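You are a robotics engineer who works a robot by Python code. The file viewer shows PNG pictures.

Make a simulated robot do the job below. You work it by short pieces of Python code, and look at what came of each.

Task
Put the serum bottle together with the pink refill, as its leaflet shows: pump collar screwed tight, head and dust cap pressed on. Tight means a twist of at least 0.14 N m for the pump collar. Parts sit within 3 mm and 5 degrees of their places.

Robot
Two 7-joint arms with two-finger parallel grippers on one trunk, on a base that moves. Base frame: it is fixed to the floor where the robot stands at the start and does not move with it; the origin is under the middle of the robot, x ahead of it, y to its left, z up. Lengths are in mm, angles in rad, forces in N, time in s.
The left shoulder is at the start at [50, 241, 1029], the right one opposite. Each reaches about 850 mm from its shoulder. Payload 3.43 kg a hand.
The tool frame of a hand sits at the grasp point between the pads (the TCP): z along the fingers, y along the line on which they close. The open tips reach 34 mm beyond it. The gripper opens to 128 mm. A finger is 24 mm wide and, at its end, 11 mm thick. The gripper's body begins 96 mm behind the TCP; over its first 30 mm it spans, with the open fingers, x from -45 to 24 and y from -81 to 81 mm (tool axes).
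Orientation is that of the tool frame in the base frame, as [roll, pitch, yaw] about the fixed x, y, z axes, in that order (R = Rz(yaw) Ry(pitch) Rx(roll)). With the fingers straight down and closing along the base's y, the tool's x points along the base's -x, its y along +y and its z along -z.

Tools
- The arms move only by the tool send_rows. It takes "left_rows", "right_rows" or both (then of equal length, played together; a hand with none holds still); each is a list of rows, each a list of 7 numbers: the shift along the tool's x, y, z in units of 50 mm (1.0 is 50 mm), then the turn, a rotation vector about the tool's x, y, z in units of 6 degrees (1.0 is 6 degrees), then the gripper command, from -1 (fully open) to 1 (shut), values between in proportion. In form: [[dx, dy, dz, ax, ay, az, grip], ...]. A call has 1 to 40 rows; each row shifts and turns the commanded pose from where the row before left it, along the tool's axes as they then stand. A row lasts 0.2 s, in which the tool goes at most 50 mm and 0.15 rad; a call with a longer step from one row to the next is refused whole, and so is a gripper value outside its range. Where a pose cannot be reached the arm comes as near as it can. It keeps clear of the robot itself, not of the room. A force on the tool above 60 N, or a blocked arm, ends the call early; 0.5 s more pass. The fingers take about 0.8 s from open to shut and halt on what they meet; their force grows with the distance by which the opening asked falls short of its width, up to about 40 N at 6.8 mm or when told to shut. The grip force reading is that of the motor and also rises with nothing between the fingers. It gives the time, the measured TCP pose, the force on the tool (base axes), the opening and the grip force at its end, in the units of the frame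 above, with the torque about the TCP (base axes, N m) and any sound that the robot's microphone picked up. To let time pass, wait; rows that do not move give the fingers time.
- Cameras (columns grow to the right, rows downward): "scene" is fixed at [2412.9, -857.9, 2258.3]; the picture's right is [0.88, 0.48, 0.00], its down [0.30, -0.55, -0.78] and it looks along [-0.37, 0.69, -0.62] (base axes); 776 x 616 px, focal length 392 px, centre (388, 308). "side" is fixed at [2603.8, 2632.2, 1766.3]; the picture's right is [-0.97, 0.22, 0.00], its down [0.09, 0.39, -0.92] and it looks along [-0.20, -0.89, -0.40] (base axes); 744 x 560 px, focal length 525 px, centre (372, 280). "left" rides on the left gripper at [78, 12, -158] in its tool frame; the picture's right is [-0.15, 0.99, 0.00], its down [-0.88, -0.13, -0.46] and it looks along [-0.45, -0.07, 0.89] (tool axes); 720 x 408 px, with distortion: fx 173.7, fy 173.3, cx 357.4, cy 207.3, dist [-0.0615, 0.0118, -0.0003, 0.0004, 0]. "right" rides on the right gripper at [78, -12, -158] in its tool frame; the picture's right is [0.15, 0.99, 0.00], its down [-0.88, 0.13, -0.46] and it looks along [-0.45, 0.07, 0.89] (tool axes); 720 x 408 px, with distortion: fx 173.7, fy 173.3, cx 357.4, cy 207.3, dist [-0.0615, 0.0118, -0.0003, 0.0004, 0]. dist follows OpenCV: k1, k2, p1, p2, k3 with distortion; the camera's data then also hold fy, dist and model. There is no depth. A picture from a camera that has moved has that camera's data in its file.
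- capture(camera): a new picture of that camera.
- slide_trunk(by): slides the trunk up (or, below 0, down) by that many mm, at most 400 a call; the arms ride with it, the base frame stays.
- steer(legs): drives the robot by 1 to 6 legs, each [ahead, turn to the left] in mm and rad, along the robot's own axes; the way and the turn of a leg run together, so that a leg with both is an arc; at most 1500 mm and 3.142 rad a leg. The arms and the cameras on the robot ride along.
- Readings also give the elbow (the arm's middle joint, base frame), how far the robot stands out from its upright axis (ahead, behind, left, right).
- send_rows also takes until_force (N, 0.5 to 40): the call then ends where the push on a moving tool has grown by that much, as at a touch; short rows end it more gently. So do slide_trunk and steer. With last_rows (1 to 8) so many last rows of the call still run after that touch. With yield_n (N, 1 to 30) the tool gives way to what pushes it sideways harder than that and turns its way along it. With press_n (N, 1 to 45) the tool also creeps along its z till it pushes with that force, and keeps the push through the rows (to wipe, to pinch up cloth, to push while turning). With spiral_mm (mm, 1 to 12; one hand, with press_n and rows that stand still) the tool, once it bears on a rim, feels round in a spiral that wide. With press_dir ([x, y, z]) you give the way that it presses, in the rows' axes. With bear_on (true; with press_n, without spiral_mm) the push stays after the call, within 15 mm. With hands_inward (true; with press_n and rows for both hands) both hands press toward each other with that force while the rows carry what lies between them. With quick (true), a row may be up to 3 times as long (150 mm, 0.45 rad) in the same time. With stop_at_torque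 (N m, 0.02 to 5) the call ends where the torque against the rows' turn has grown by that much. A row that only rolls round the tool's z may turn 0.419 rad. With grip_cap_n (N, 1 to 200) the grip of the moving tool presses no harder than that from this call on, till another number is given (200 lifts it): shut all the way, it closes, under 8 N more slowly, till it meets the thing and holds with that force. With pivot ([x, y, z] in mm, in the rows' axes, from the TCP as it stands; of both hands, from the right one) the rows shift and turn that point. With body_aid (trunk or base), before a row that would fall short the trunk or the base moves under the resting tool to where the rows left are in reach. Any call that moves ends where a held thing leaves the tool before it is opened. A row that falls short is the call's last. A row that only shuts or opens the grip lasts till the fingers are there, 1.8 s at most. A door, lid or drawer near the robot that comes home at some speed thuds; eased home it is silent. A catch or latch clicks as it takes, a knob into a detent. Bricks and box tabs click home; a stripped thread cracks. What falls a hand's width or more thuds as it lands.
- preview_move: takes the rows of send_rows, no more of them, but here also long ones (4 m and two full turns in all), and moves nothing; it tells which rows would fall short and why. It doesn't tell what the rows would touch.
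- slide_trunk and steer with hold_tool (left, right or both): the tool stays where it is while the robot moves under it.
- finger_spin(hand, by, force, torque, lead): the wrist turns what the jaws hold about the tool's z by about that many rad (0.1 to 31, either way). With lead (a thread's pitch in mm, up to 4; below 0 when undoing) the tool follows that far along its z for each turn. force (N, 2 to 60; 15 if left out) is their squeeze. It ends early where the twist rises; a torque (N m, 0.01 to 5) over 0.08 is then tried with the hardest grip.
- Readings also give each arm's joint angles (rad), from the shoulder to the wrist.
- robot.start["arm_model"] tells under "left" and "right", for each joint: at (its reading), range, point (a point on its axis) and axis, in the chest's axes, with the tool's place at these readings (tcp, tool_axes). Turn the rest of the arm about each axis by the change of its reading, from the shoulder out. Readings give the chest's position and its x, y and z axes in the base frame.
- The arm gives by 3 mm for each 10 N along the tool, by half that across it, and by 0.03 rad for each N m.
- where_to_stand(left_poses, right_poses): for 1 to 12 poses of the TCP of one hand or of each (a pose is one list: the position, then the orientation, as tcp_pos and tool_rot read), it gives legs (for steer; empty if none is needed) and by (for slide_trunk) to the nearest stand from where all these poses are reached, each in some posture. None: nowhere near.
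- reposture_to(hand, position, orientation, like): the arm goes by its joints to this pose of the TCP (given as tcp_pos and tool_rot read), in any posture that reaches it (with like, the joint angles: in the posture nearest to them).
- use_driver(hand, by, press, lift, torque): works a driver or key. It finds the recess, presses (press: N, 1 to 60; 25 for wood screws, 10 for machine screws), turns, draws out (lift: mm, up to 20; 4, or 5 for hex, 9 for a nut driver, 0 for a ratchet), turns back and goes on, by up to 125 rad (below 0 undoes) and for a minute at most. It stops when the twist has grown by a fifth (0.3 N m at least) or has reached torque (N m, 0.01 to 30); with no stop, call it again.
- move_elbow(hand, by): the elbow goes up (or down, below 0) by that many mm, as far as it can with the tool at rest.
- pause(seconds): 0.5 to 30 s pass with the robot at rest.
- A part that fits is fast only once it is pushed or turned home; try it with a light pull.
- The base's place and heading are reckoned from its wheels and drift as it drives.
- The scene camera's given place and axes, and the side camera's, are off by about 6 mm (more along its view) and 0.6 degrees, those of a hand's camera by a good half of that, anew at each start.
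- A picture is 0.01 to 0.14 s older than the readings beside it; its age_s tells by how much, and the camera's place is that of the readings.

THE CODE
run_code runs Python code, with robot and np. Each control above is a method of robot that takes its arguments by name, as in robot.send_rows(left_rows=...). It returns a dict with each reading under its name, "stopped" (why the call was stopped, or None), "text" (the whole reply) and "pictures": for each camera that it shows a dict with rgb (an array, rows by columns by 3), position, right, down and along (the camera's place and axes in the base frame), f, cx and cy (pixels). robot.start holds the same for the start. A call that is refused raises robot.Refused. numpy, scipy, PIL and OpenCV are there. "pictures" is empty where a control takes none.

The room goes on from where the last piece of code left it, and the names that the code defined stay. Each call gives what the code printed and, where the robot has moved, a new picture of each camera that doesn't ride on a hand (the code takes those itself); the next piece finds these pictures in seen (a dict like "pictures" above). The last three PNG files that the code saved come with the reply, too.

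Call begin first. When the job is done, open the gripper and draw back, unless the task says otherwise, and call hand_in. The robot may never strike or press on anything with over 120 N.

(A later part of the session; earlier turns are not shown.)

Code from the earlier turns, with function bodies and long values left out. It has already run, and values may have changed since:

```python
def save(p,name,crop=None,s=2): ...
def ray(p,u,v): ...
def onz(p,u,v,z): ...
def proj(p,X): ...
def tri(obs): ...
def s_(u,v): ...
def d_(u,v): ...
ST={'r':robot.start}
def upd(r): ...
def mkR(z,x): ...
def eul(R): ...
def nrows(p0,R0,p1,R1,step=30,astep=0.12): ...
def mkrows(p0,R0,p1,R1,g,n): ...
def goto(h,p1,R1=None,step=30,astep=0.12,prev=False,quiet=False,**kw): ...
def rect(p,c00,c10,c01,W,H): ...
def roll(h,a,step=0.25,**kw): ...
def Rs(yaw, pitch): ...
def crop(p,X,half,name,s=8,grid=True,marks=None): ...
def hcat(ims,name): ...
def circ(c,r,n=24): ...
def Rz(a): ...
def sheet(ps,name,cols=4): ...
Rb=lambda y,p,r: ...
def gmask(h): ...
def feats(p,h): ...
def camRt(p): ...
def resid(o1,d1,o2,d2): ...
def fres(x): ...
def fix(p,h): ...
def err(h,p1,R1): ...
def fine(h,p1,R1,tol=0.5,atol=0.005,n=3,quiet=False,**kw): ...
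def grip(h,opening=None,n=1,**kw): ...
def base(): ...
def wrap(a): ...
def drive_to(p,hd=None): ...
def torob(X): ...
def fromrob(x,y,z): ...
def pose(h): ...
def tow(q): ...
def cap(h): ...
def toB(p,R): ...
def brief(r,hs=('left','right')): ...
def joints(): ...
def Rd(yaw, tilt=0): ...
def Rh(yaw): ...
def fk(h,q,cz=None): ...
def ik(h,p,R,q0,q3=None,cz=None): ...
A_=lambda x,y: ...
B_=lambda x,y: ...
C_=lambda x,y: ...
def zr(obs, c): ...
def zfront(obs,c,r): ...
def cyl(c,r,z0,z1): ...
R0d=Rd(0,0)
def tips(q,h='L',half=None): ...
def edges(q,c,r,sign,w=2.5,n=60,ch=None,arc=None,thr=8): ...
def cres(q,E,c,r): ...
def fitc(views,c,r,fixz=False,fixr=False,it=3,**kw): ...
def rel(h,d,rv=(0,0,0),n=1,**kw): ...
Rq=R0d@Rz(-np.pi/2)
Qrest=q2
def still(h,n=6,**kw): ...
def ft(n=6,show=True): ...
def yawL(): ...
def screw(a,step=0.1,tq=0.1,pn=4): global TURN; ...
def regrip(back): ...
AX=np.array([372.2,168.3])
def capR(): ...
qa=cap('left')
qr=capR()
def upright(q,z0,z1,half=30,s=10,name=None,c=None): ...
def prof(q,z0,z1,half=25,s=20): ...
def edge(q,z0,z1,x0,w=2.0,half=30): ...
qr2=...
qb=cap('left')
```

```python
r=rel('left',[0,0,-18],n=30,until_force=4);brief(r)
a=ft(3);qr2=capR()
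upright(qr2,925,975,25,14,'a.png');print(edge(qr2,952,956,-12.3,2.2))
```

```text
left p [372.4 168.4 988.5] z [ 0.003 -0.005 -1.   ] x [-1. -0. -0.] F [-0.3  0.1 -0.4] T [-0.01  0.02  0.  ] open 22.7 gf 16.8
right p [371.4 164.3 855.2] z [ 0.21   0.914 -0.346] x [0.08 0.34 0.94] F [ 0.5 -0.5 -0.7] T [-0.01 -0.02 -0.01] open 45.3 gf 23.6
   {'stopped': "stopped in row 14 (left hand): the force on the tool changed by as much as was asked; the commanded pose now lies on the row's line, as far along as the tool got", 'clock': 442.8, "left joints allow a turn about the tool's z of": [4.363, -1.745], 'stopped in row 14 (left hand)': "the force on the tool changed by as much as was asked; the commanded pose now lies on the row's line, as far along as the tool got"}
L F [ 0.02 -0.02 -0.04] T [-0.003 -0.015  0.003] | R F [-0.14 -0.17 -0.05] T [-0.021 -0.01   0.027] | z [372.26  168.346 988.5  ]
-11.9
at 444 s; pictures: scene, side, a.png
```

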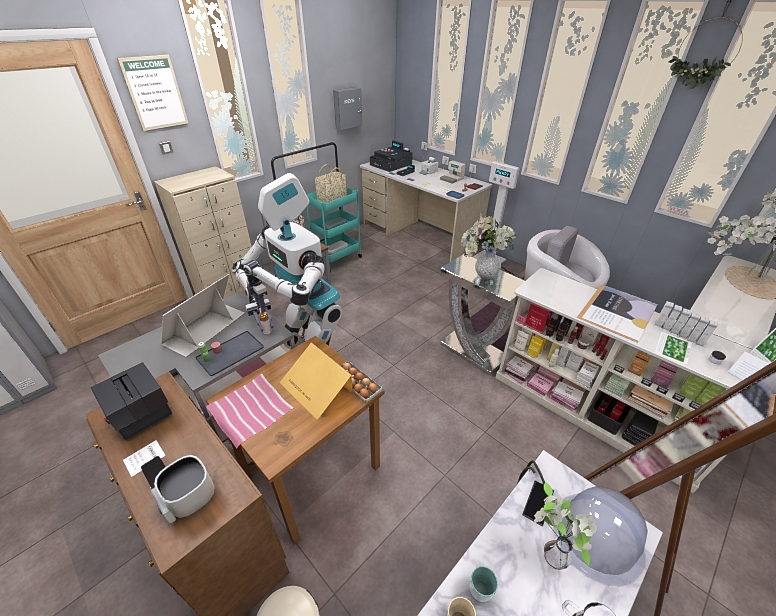

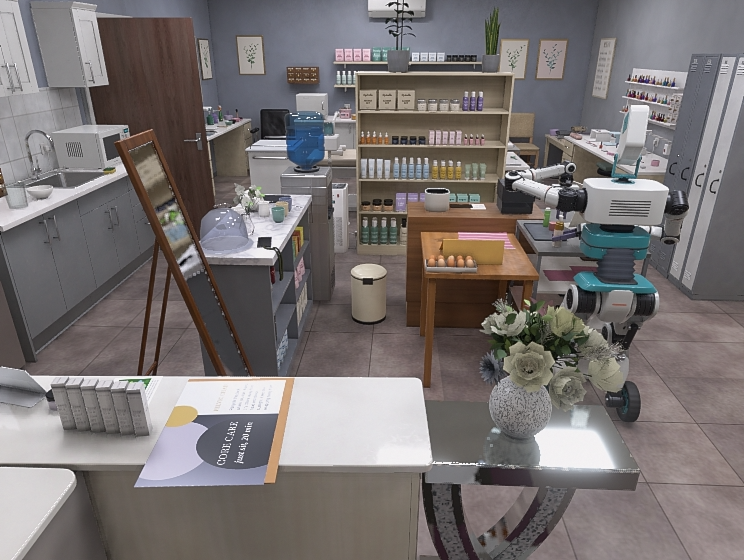

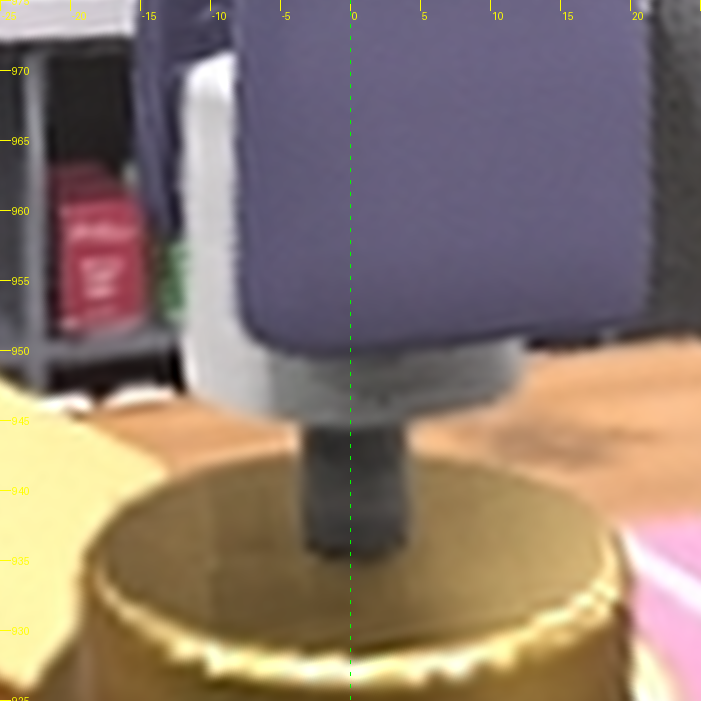

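```python
still('left',5,grip_cap_n=40)
ims=[]
for f in(6,12,18):
    r=still('left',14,press_n=f,bear_on=True)
    a=ft(2);q=capR();ims.append(upright(q,925,975,22,10))
hcat(ims,'a.png')
```

```text
left p [372.4 168.4 988.5] z [ 0.003 -0.005 -1.   ] x [-1. -0. -0.] F [-0.2 -0.4 -0.9] T [-0.02 -0.01 -0.01] open 22.2 gf 38.4
right p [371.4 164.3 855.2] z [ 0.21   0.914 -0.346] x [0.08 0.34 0.94] F [-1.1 -0.2 -0.7] T [-0.05  0.02 -0.03] open 45.3 gf 23.8
   {'stopped': None, 'clock': 445.4, "left joints allow a turn about the tool's z of": [4.363, -1.745]}
left p [371.8 168.5 986.9] z [ 0.005 -0.005 -1.   ] x [-1. -0. -0.] F [-1.3  0.9  7.2] T [0.01 0.03 0.01] open 22.2 gf 39.0
right p [371.3 164.3 855.2] z [ 0.21   0.915 -0.346] x [0.08 0.34 0.94] F [ 1.4 -0.8  0.6] T [-0.01 -0.02 -0.01] open 45.3 gf 23.6
   {'stopped': None, 'clock': 448.4, 'left_still pressing with': 6, "left joints allow a turn about the tool's z of": [4.363, -1.745]}
L F [-0.6   0.63  6.14] T [0.045 0.024 0.   ] | R F [ 1.   -0.32  0.22] T [-0.012  0.007  0.005] | z [371.792 168.521 986.9  ]
left p [372.2 168.9 981.4] z [ 0.006 -0.003 -1.   ] x [-1.   -0.   -0.01] F [-1.2  1.3 12.8] T [0.05 0.06 0.  ] open 22.2 gf 38.4
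right p [371.3 164.2 855.2] z [ 0.21   0.915 -0.346] x [0.08 0.34 0.94] F [ 1.4 -0.5  0.1] T [ 0.06 -0.    0.01] open 45.3 gf 23.3
   {'stopped': None, 'clock': 452.6, 'left_still pressing with': 12, "left joints allow a turn about the tool's z of": [4.363, -1.745], 'heard': 'snap'}
L F [-1.18  0.92 12.38] T [ 0.036  0.037 -0.01 ] | R F [ 1.59 -0.29  0.22] T [-0.029 -0.061  0.   ] | z [372.09  168.922 981.4  ]
left p [372.  168.8 981.3] z [ 0.006 -0.003 -1.   ] x [-1.   -0.   -0.01] F [-2.4  0.8 17.4] T [0.06 0.07 0.01] open 22.2 gf 38.6
right p [371.1 164.1 855.2] z [ 0.211  0.914 -0.346] x [0.08 0.34 0.94] F [ 1.7 -0.   0.8] T [ 0.1  -0.02 -0.01] open 45.3 gf 23.2
   {'stopped': None, 'clock': 456.6, 'left_still pressing with': 18, "left joints allow a turn about the tool's z of": [4.363, -1.745]}
L F [-1.68  1.4  17.57] T [0.048 0.051 0.005] | R F [ 2.33 -0.68  0.14] T [ 0.024 -0.029 -0.01 ] | z [372.023 168.797 981.3  ]
at 458 s; pictures: scene, side, a.png
```

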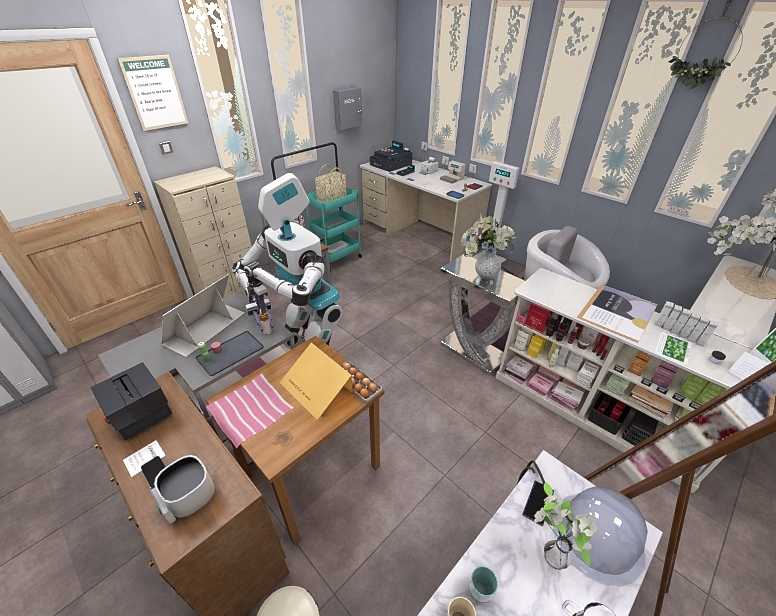

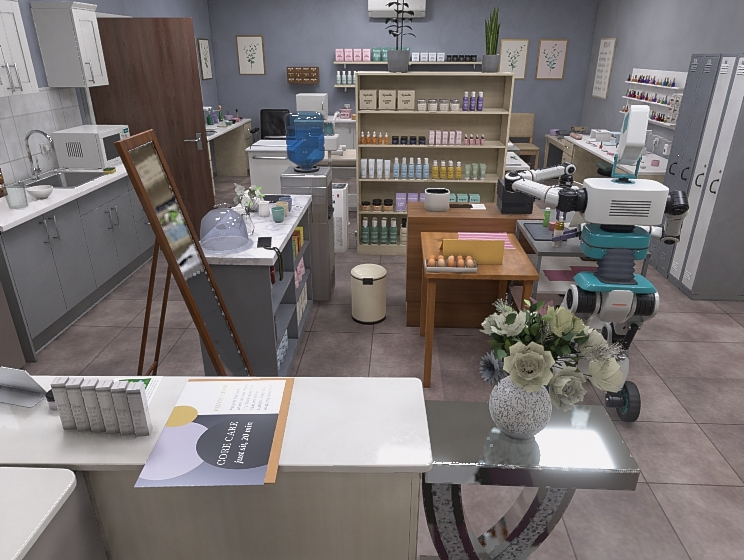

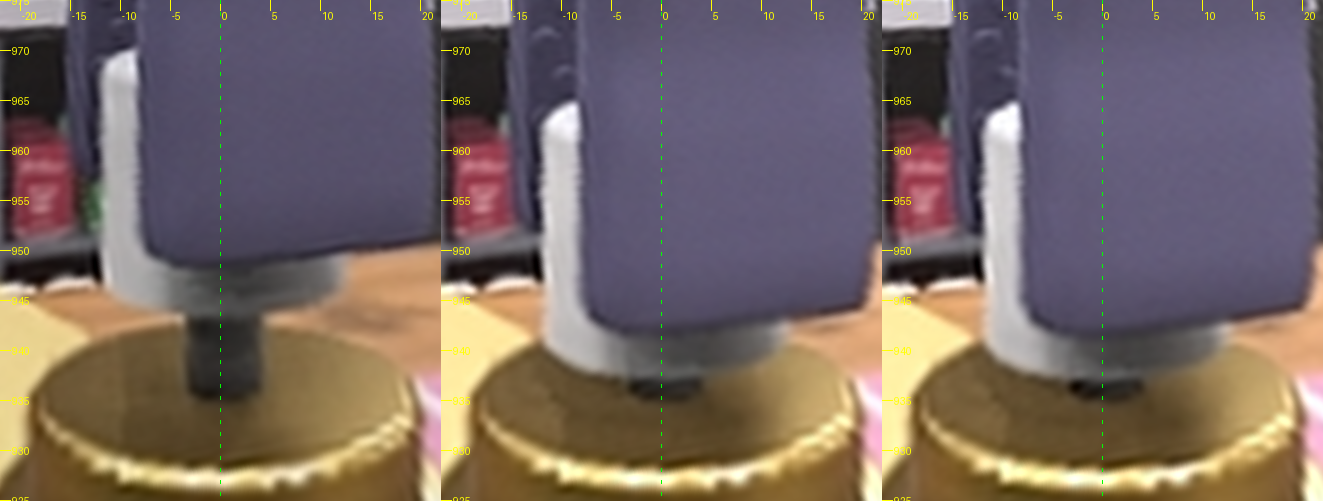

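```python
def lightpull(target=-2.5,maxup=12):
    up=0;f=ft(1,False)[2]
    while up<maxup and f>target+0.5:
        d=float(np.clip((f-target)*0.22,0.3,2.5));rel('left',[0,0,d]);up+=d;f=ft(1,False)[2];print('up',round(up,2),'Fz',round(f,2),'z',round(pose('left')[0][2],1),ST['r'].get('heard',''))
        if f<1 and up>3 and pose('left')[0][2]>z00+2: break
    return f
z00=pose('left')[0][2]
f=lightpull();q1=capR()
rel('left',[0,0,0.3*f])
grip('left',42)
r=rel('left',[0,0,45],n=6);brief(r,('left',))
q2=capR();QH=q2
hcat([upright(q,890,975,28,9) for q in(q1,q2)],'a.png')
```

```text
up 2.5 Fz 12.19 z 981.3 
up 5.0 Fz 6.31 z 981.4 
up 6.94 Fz 2.38 z 981.5 
up 8.01 Fz -0.07 z 982.2 
up 8.55 Fz 0.01 z 982.2 
up 9.1 Fz -2.15 z 982.5 
left p [371.3 170.3 982.3] z [ 0.001 -0.004 -1.   ] x [-1. -0. -0.] F [-0.2  0.   0. ] T [-0.01  0.02 -0.01] open 42.3 gf 0.1
   {'stopped': None, 'clock': 464.8, "left joints allow a turn about the tool's z of": [4.363, -1.745]}
left p [ 372.3  169.4 1026.8] z [ 0.003 -0.004 -1.   ] x [-1. -0. -0.] F [ 0.3 -0.   0.7] T [-0.   -0.03 -0.01] open 42.3 gf 0.1
   {'stopped': None, 'clock': 466.4, "left joints allow a turn about the tool's z of": [4.363, -1.745]}
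at 466 s; pictures: scene, side, a.png
```

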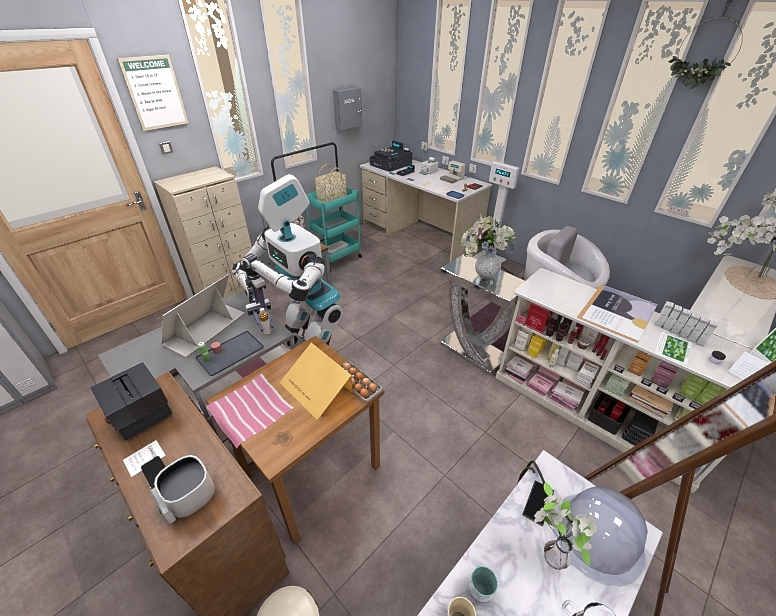

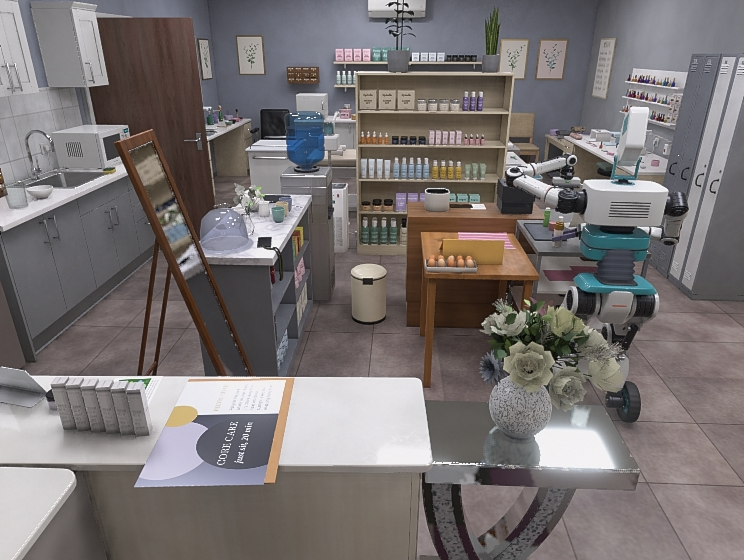

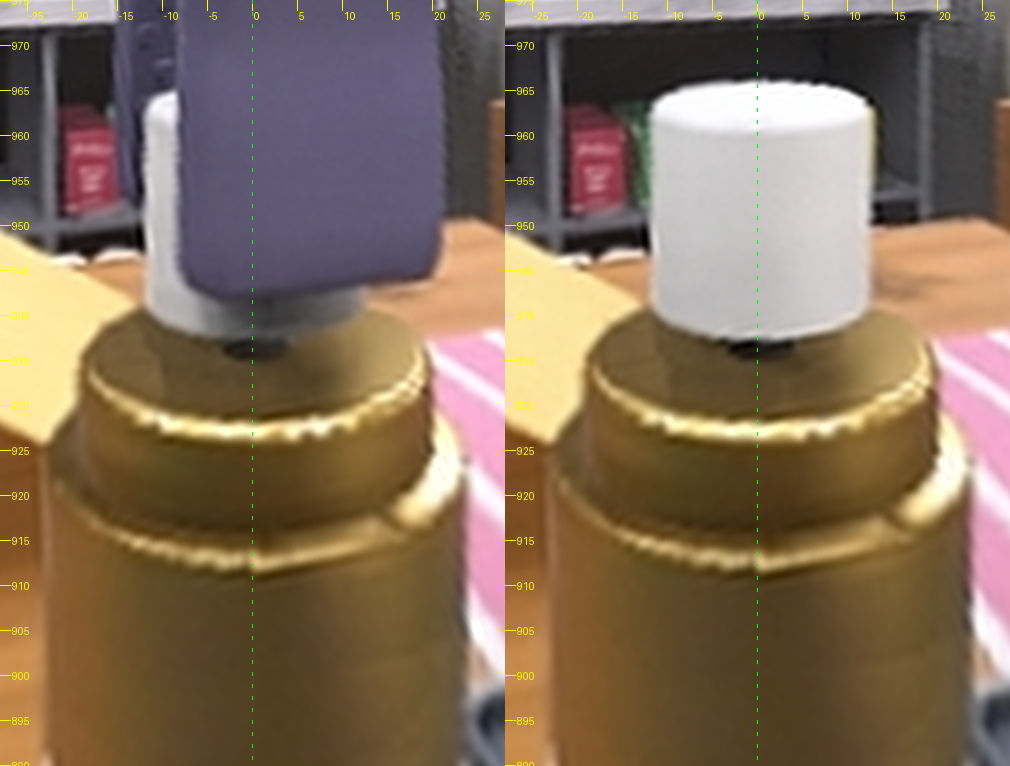

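```python
cp=np.array([643.5,131.3,850.])
goto('left',[520,160,1020],R0d,step=25)
grip('left',62)
goto('left',[cp[0],cp[1],960],R0d,prev=True)
goto('left',[cp[0],cp[1],855],R0d,prev=True)
```

```text
left p [ 519.2  161.2 1019. ] z [-0.006  0.001 -1.   ] x [-1.   -0.    0.01] F [-1.   0.4 -0.7] T [-0.02  0.03  0.  ] open 42.3 gf 0.1
   {'stopped': None, 'clock': 468.3, "left joints allow a turn about the tool's z of": [3.84, -2.094]}
left p [ 519.4  160.4 1019.6] z [-0.006  0.001 -1.   ] x [-1.   -0.    0.01] F [-0.4 -0.2  0.1] T [-0.   -0.03  0.01] open 62.3 gf 0.0
   {'stopped': None, 'clock': 468.8, "left joints allow a turn about the tool's z of": [3.84, -2.094]}
every row is in reach
every row is in reach
at 469 s; pictures: scene, side
```

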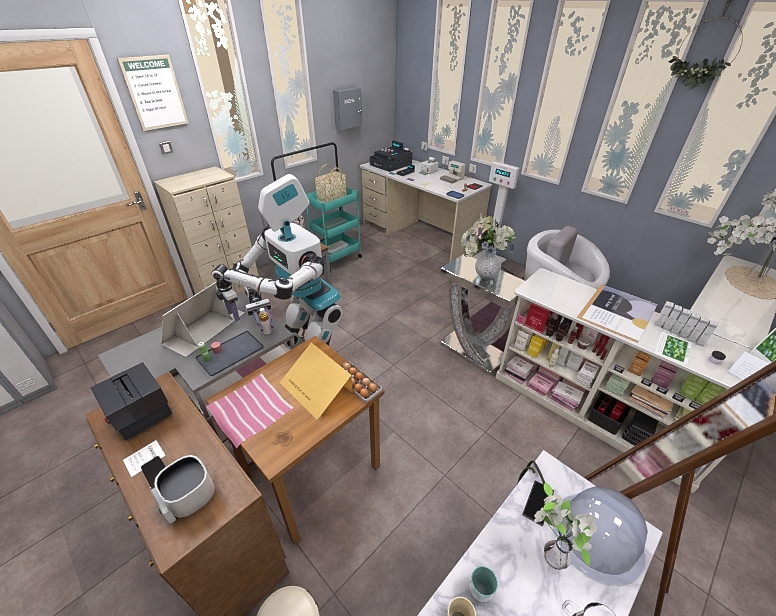

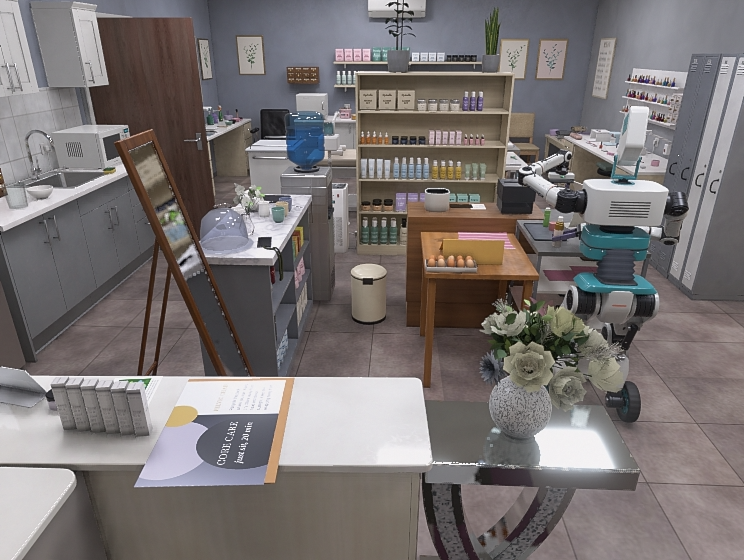

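```python
goto('left',[cp[0]-10,cp[1],970],R0d,step=20)
goto('left',[cp[0],cp[1],896],R0d,step=12);rel('left',[0,0,0],n=2);brief(ST['r'],('left',));joints()
q2=cap('left');q3=capR()
f=fitc([(q2,{})],cp,22.5,fixz=True,sign=-1,ch=[1,0,0]);print(f)
mk=np.r_[circ(cp,22.5),circ([cp[0],cp[1],803.5],22.5)]
hcat([crop(q2,cp,50,None,7,marks=np.r_[mk,tips(q2)]),crop(q3,cp,50,None,7,marks=np.r_[mk,tips(q3)])],'a.png')
```

```text
left p [633.  129.8 971. ] z [-0.     0.001 -1.   ] x [-1. -0.  0.] F [-1.  -0.5 -0.4] T [ 0.03 -0.03  0.04] open 62.3 gf 0.0
   {'stopped': None, 'clock': 470.7, "left joints allow a turn about the tool's z of": [3.491, -2.443]}
left p [645.5 131.1 893.8] z [ 0.002  0.002 -1.   ] x [-1. -0. -0.] F [-0.5  0.1 -0.1] T [ 0.02 -0.01  0.02] open 62.3 gf 0.1
   {'stopped': None, 'clock': 472.5, "left joints allow a turn about the tool's z of": [3.316, -2.443]}
left p [645.4 131.1 894.1] z [ 0.002  0.002 -1.   ] x [-1. -0. -0.] F [-0.5  0.5 -0.1] T [-0.03  0.   -0.02] open 62.3 gf 0.0
   {'stopped': None, 'clock': 473.0, "left joints allow a turn about the tool's z of": [3.316, -2.443]}
left [1.559, 0.063, -1.517, 0.503, 1.515, -1.587, 0.44] elbow [ 362.894  240.655 1129.2  ]
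right [0.74, 0.398, -1.349, 1.925, -2.426, 0.469, 0.105] elbow [ 254.542 -342.838  915.7  ]
chest [   2.714    0.697 1130.4  ] [1012.7, 663.6, -1.858]
(array([642.552, 132.28 , 850.   ,  23.086]), 0.2, [60])
at 473 s; pictures: scene, side, a.png
```

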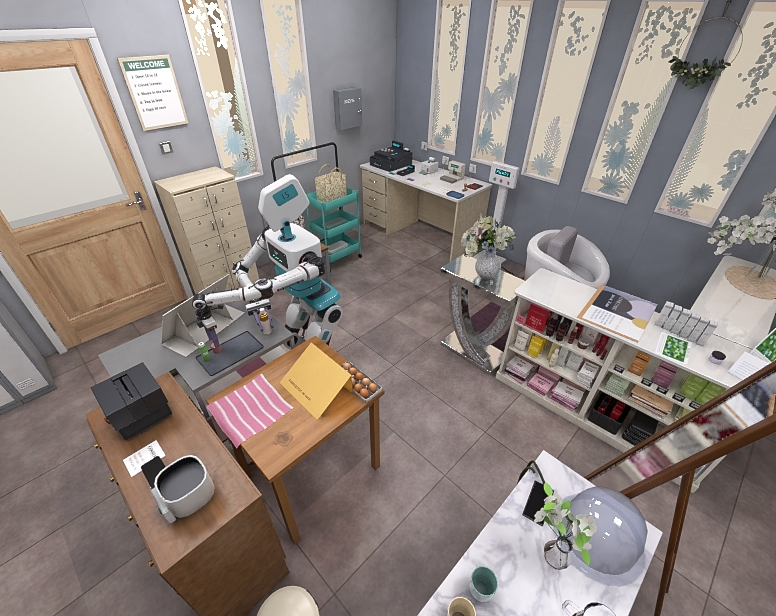

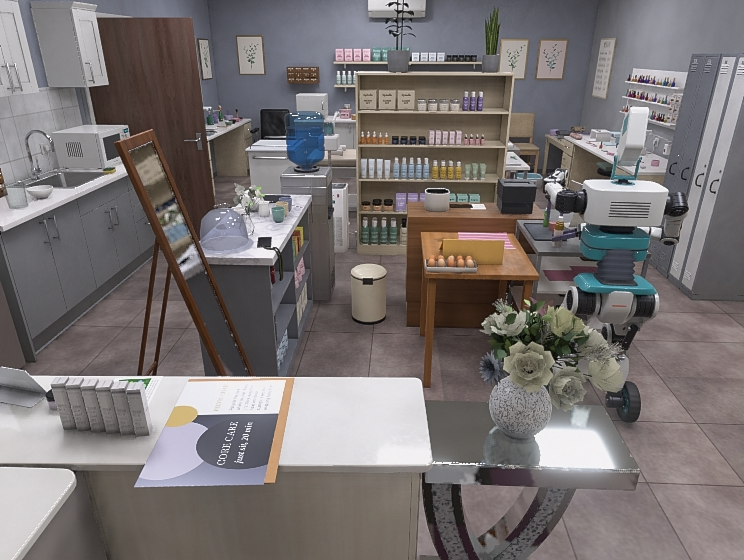

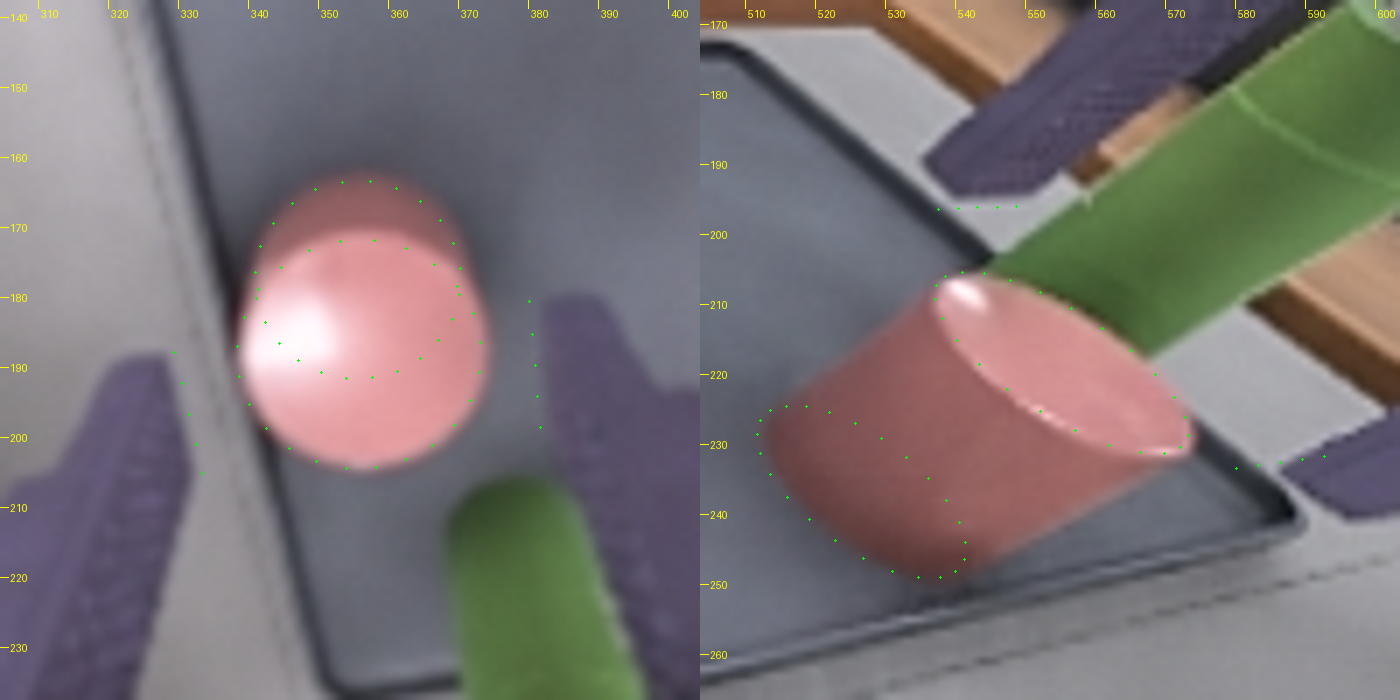

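```python
r=rel('left',[-2.7,1.0,852.5-894.3],n=14,until_force=3);rel('left',[0,0,0],n=2);brief(ST['r'],('left',))
def inhand(z,r0,**kw):
    q=cap('left');p,R=q['L'];cc=p+R[:,2]*(p[2]-z);f=fitc([(q,{})],cc,r0,fixz=True,**kw);o=R.T@(f[0][:3]-p);print(f,o);return q,o,f
for k in range(3):
    q,o,f=inhand(850,22.8,sign=-1,ch=[1,0,0],w=3)
    if abs(o[0])<0.5: break
    rel('left',0.7*(pose('left')[1]@[o[0],o[1],0]));rel('left',[0,0,0],n=2)
grip('left',None,grip_cap_n=15)
q,o,f=inhand(850,22.8,sign=-1,ch=[1,0,0]);GK=pose('left')
r=rel('left',[0,0,25],n=5);brief(r,('left',))
q3=capR()
hcat([crop(q,f[0][:3],40,None,8,marks=circ(f[0][:3],f[0][3])),crop(q3,cp,50,None,7)],'a.png')
```

```text
left p [642.3 133.1 853.9] z [ 0.002  0.006 -1.   ] x [-1.  0. -0.] F [-0.1  0.4 -0.5] T [-0.01 -0.01 -0.01] open 62.3 gf 0.1
   {'stopped': None, 'clock': 476.7, "left joints allow a turn about the tool's z of": [3.316, -2.443]}
(array([642.608, 132.193, 850.   ,  22.803]), 0.19, [60]) [-0.296 -0.927  3.895]
left p [642.3 133.2 853.8] z [ 0.002  0.006 -1.   ] x [-1.  0. -0.] F [-1.1 -0.9  0.5] T [-0.01 -0.    0.  ] open 45.3 gf 12.2
   {'stopped': None, 'clock': 478.8, "left joints allow a turn about the tool's z of": [3.316, -2.443]}
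(array([642.574, 132.484, 850.   ,  22.743]), 0.21, [60]) [-0.29  -0.731  3.796]
left p [640.3 133.5 878.5] z [ 0.004  0.004 -1.   ] x [-1.  0. -0.] F [ 0.3 -1.   0. ] T [-0.01  0.05  0.03] open 45.3 gf 11.6
   {'stopped': None, 'clock': 480.3, "left joints allow a turn about the tool's z of": [3.316, -2.443]}
at 480 s; pictures: scene, side, a.png
```

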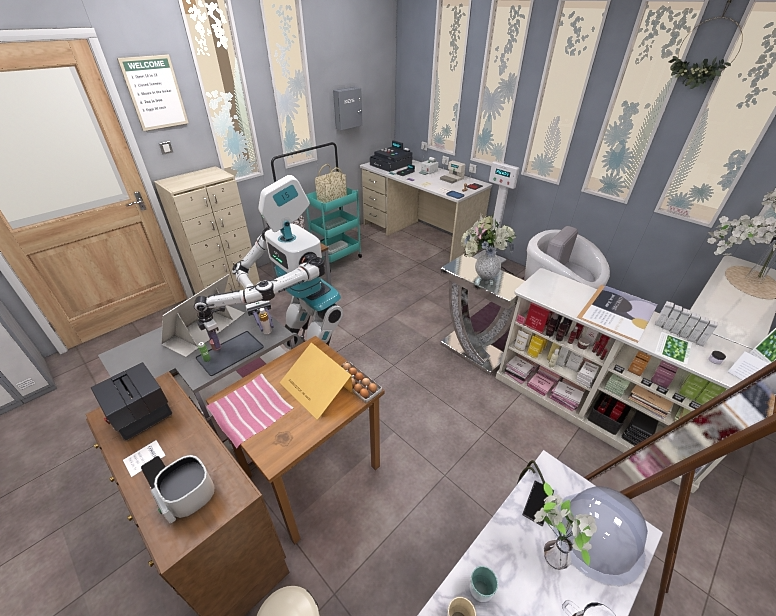

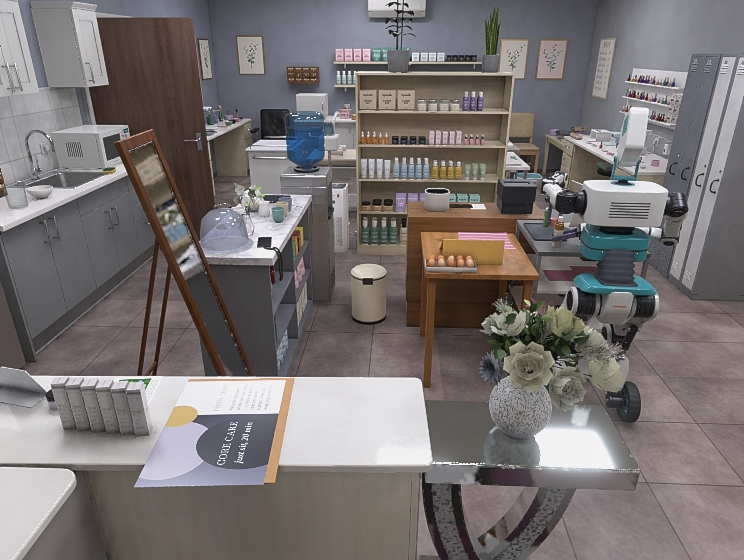

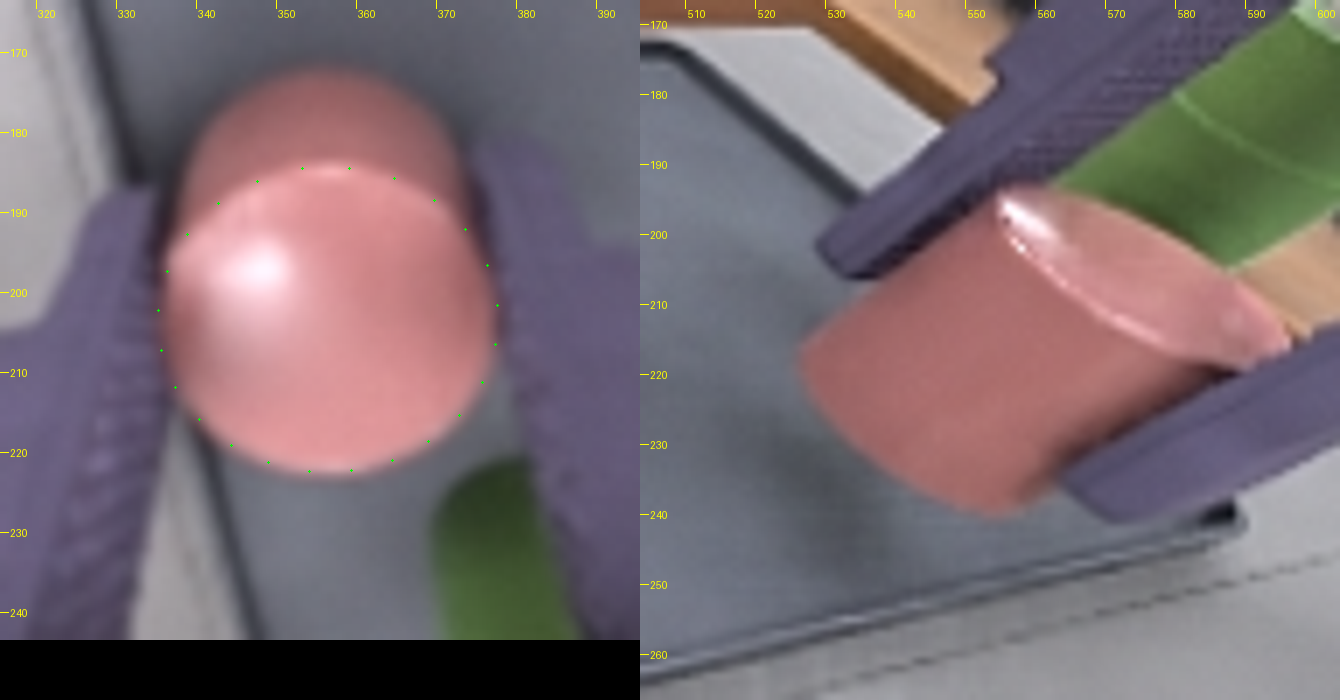

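```python
goto('left',[590,145,960],R0d,step=20)
goto('left',[520,160,1040],R0d,step=20)
goto('left',[AX[0],AX[1],1040],R0d,step=20);rel('left',[0,0,0],n=2)
goto('left',[AX[0],AX[1],1022],R0d,step=6);rel('left',[0,0,0],n=2);brief(ST['r'],('left',))
qr=capR();upright(qr,920,1000,32,10,'a.png')
p=pose('left')[0]
if np.linalg.norm(p[:2]-AX)<3:
    r=rel('left',[0,0,991-p[2]],n=16,until_force=3);rel('left',[0,0,0],n=2);brief(ST['r'],('left',))
qr=capR();qb=cap('left')
hcat([upright(qr,900,970,32,10),crop(qb,(356,190),32,None,11)],'b.png')
print('cap',edge(qr,946,952,-23,3),edge(qr,944,948,23,3),'collar',edge(qr,905,915,-23,3),edge(qr,905,915,23,3))
```

```text
left p [591.6 144.3 961.8] z [ 0.002 -0.003 -1.   ] x [-1.  0. -0.] F [ 1.1 -0.5 -0.6] T [0.01 0.04 0.03] open 45.3 gf 11.8
   {'stopped': None, 'clock': 481.8, "left joints allow a turn about the tool's z of": [3.665, -2.269]}
left p [ 520.7  159.6 1039.2] z [-0.006 -0.002 -1.   ] x [-1.    0.    0.01] F [0.1 0.3 0. ] T [0.04 0.02 0.03] open 45.3 gf 12.0
   {'stopped': None, 'clock': 483.4, "left joints allow a turn about the tool's z of": [3.84, -2.094]}
left p [ 371.5  169.6 1039. ] z [-0.001  0.003 -1.   ] x [-1. -0.  0.] F [0.2 0.1 0.2] T [-0.02  0.03 -0.02] open 45.3 gf 12.3
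   {'stopped': None, 'clock': 486.1, "left joints allow a turn about the tool's z of": [4.363, -1.745]}
left p [ 372.2  168.9 1022.9] z [ 0.002 -0.001 -1.   ] x [-1.  0. -0.] F [-0.4 -0.5  0.3] T [-0.05  0.01  0.01] open 45.3 gf 12.1
   {'stopped': None, 'clock': 488.9, "left joints allow a turn about the tool's z of": [4.363, -1.745]}
left p [ 372.3  168.9 1023.1] z [ 0.002 -0.001 -1.   ] x [-1.  0. -0.] F [-0.4  0.5 -0.3] T [-0.02 -0.01 -0.02] open 45.3 gf 11.8
   {'stopped': None, 'clock': 489.8, "left joints allow a turn about the tool's z of": [4.363, -1.745]}
left p [372.  167.9 991.5] z [ 0.003 -0.001 -1.   ] x [-1.  0. -0.] F [ 0.   0.2 -1.2] T [-0.03  0.    0.03] open 45.3 gf 12.1
   {'stopped': None, 'clock': 494.6, "left joints allow a turn about the tool's z of": [4.363, -1.745]}
cap -20.7 20.35 collar -22.45 23.9
at 495 s; pictures: scene, side, a.png, b.png
```

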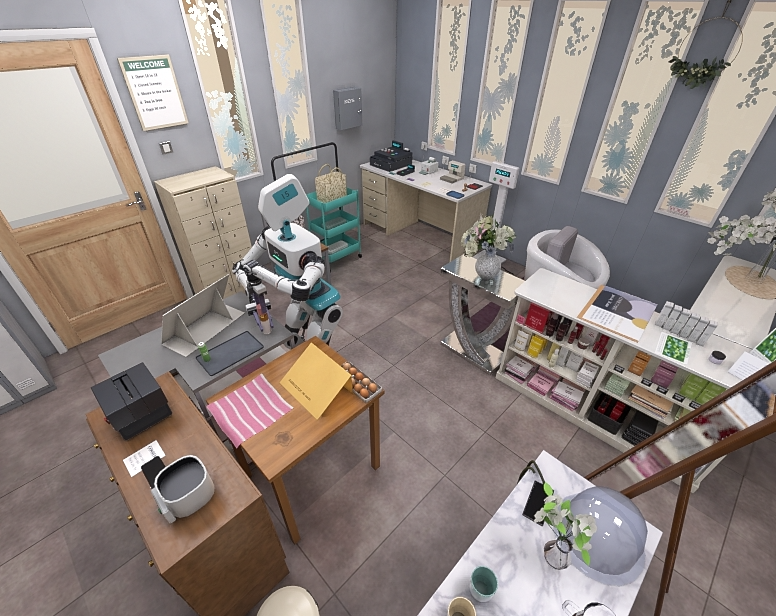

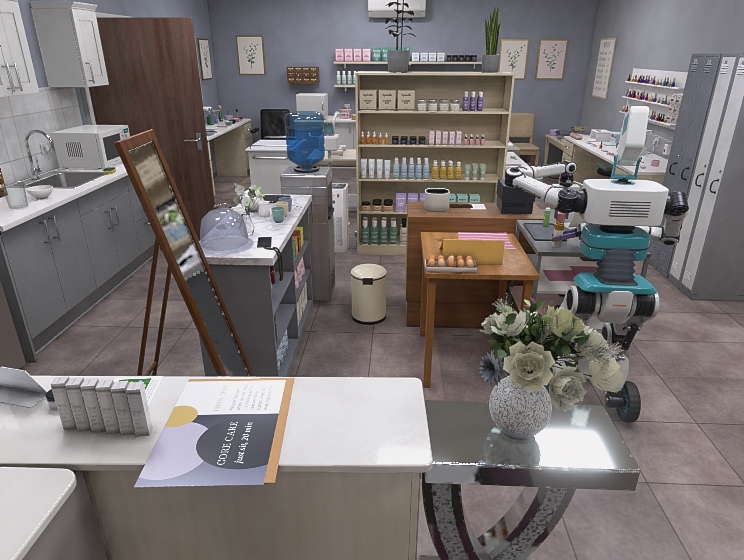

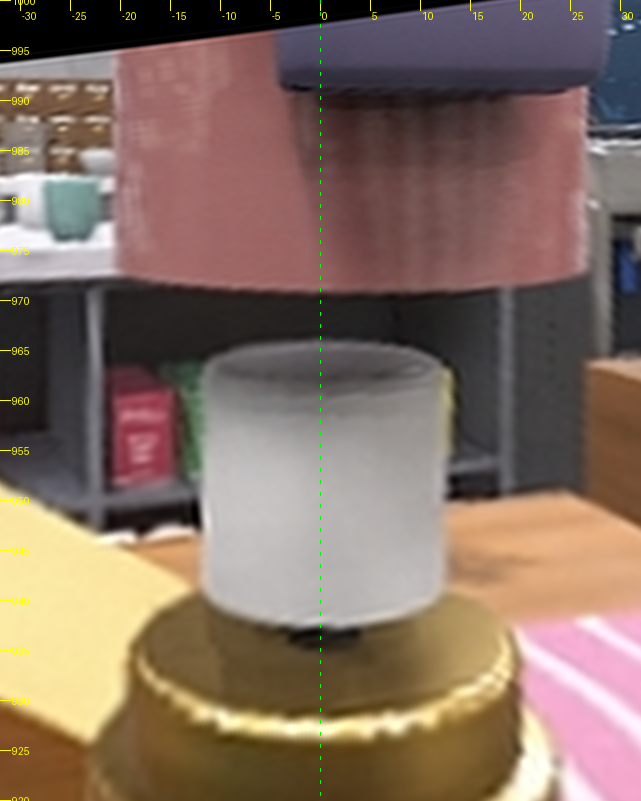

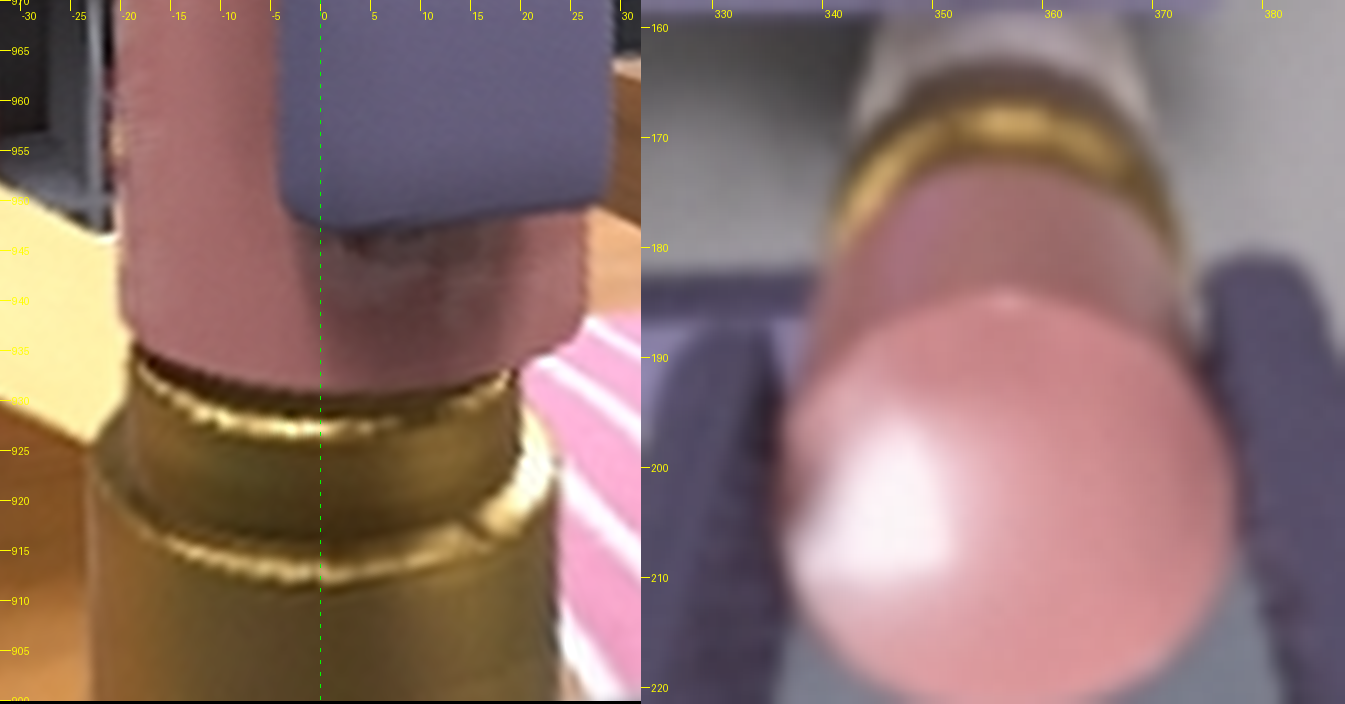

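```python
for k in range(5):
    el,er=edge(qr,940,944,-22.3,3,32),edge(qr,939,942,24.6,3,32);dx=0.45-(el+er)/2;print(el,er,dx)
    if abs(dx)<0.25: break
    rel('left',[0.7*dx,0,0],n=2);rel('left',[0,0,0],n=2);qr=capR()
brief(ST['r'],('left',));qb=cap('left')
hcat([upright(qr,900,970,32,10),crop(qb,(356,190),32,None,11)],'b.png')
```

```text
-20.3 26.75 -2.7749999999999995
-22.65 24.5 -0.4750000000000007
-22.8 24.75 -0.5249999999999997
-24.2 23.5 0.7999999999999996
-23.55 23.8 0.325
left p [370.1 168.5 990.8] z [ 0.005 -0.002 -1.   ] x [-1.  0. -0.] F [-0.2  0.6 -0.8] T [-0.    0.01 -0.01] open 45.3 gf 11.7
   {'stopped': None, 'clock': 503.1, "left joints allow a turn about the tool's z of": [4.363, -1.745]}
at 503 s; pictures: scene, side, b.png
```

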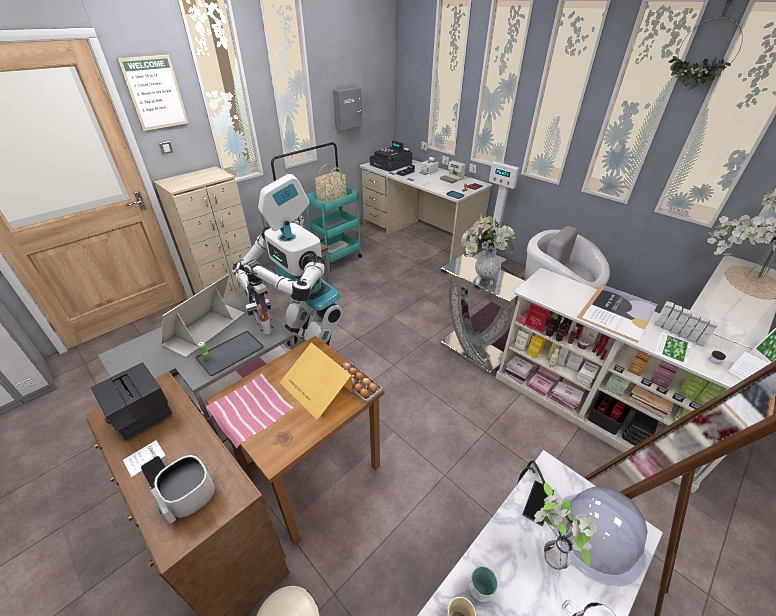

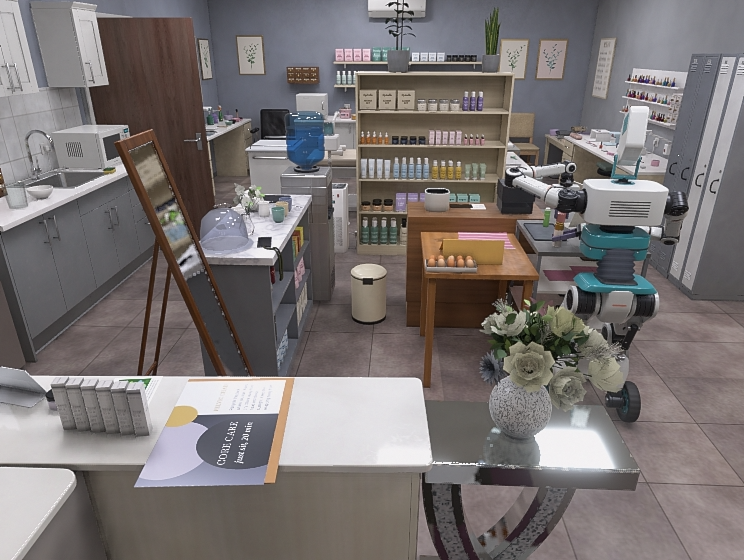

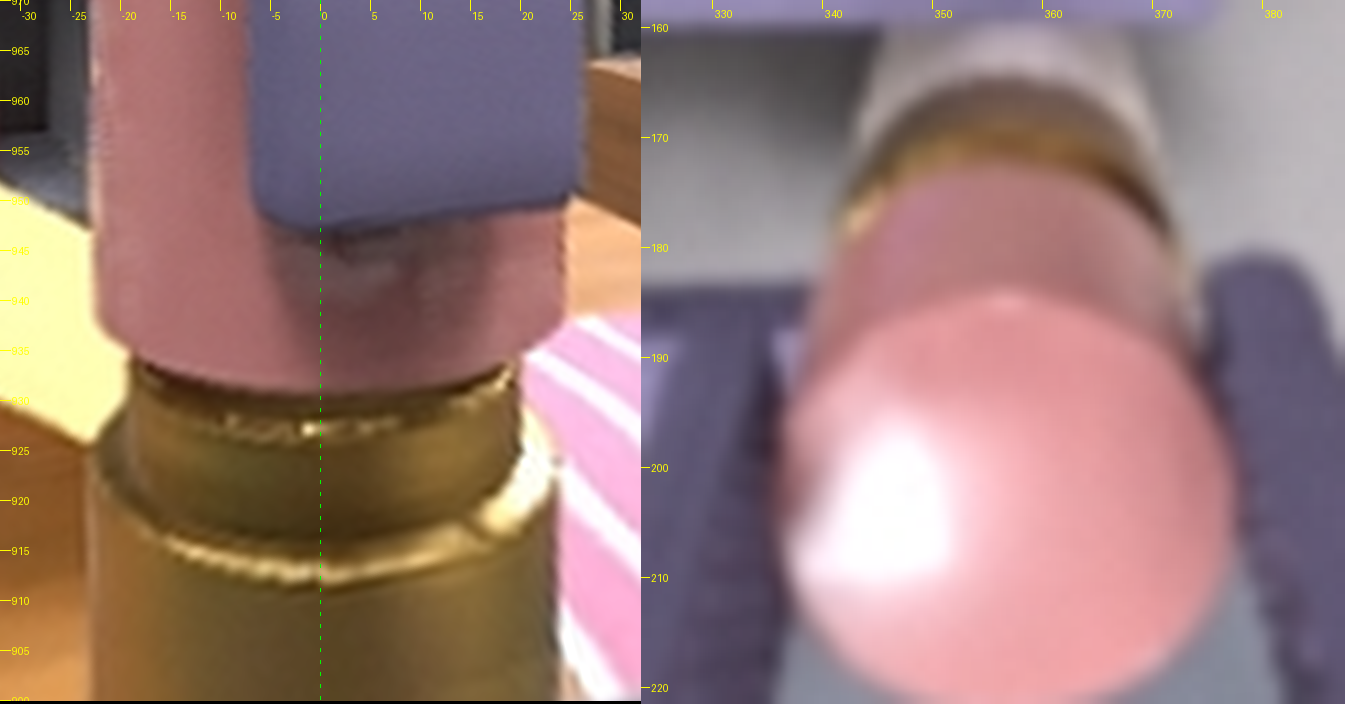

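```python
rel('left',[-0.15,0.5,0],n=1)
r=rel('left',[0,0,-18],n=30,until_force=4);brief(r)
a=ft(3);qr=capR();qb=cap('left')
hcat([upright(qr,900,970,32,10),crop(qb,(356,190),32,None,11)],'b.png')
```

```text
left p [369.2 168.6 975.6] z [ 0.004  0.004 -1.   ] x [-1.  0. -0.] F [-0.3  0.5  0.2] T [ 0.01  0.01 -0.02] open 45.3 gf 12.5
right p [372.2 165.2 855.1] z [ 0.208  0.915 -0.346] x [0.08 0.34 0.94] F [0.2 1.1 0.2] T [-0.03 -0.03  0.  ] open 45.3 gf 23.9
   {'stopped': "stopped in row 28 (left hand): the force on the tool changed by as much as was asked; the commanded pose now lies on the row's line, as far along as the tool got", 'clock': 510.0, "left joints allow a turn about the tool's z of": [4.363, -1.745], 'stopped in row 28 (left hand)': "the force on the tool changed by as much as was asked; the commanded pose now lies on the row's line, as far along as the tool got"}
L F [ 0.03 -0.2  -0.02] T [ 0.001  0.007 -0.01 ] | R F [ 0.03 -0.14  0.03] T [-0.02  -0.016  0.013] | z [369.167 168.58  975.6  ]
at 511 s; pictures: scene, side, b.png
```

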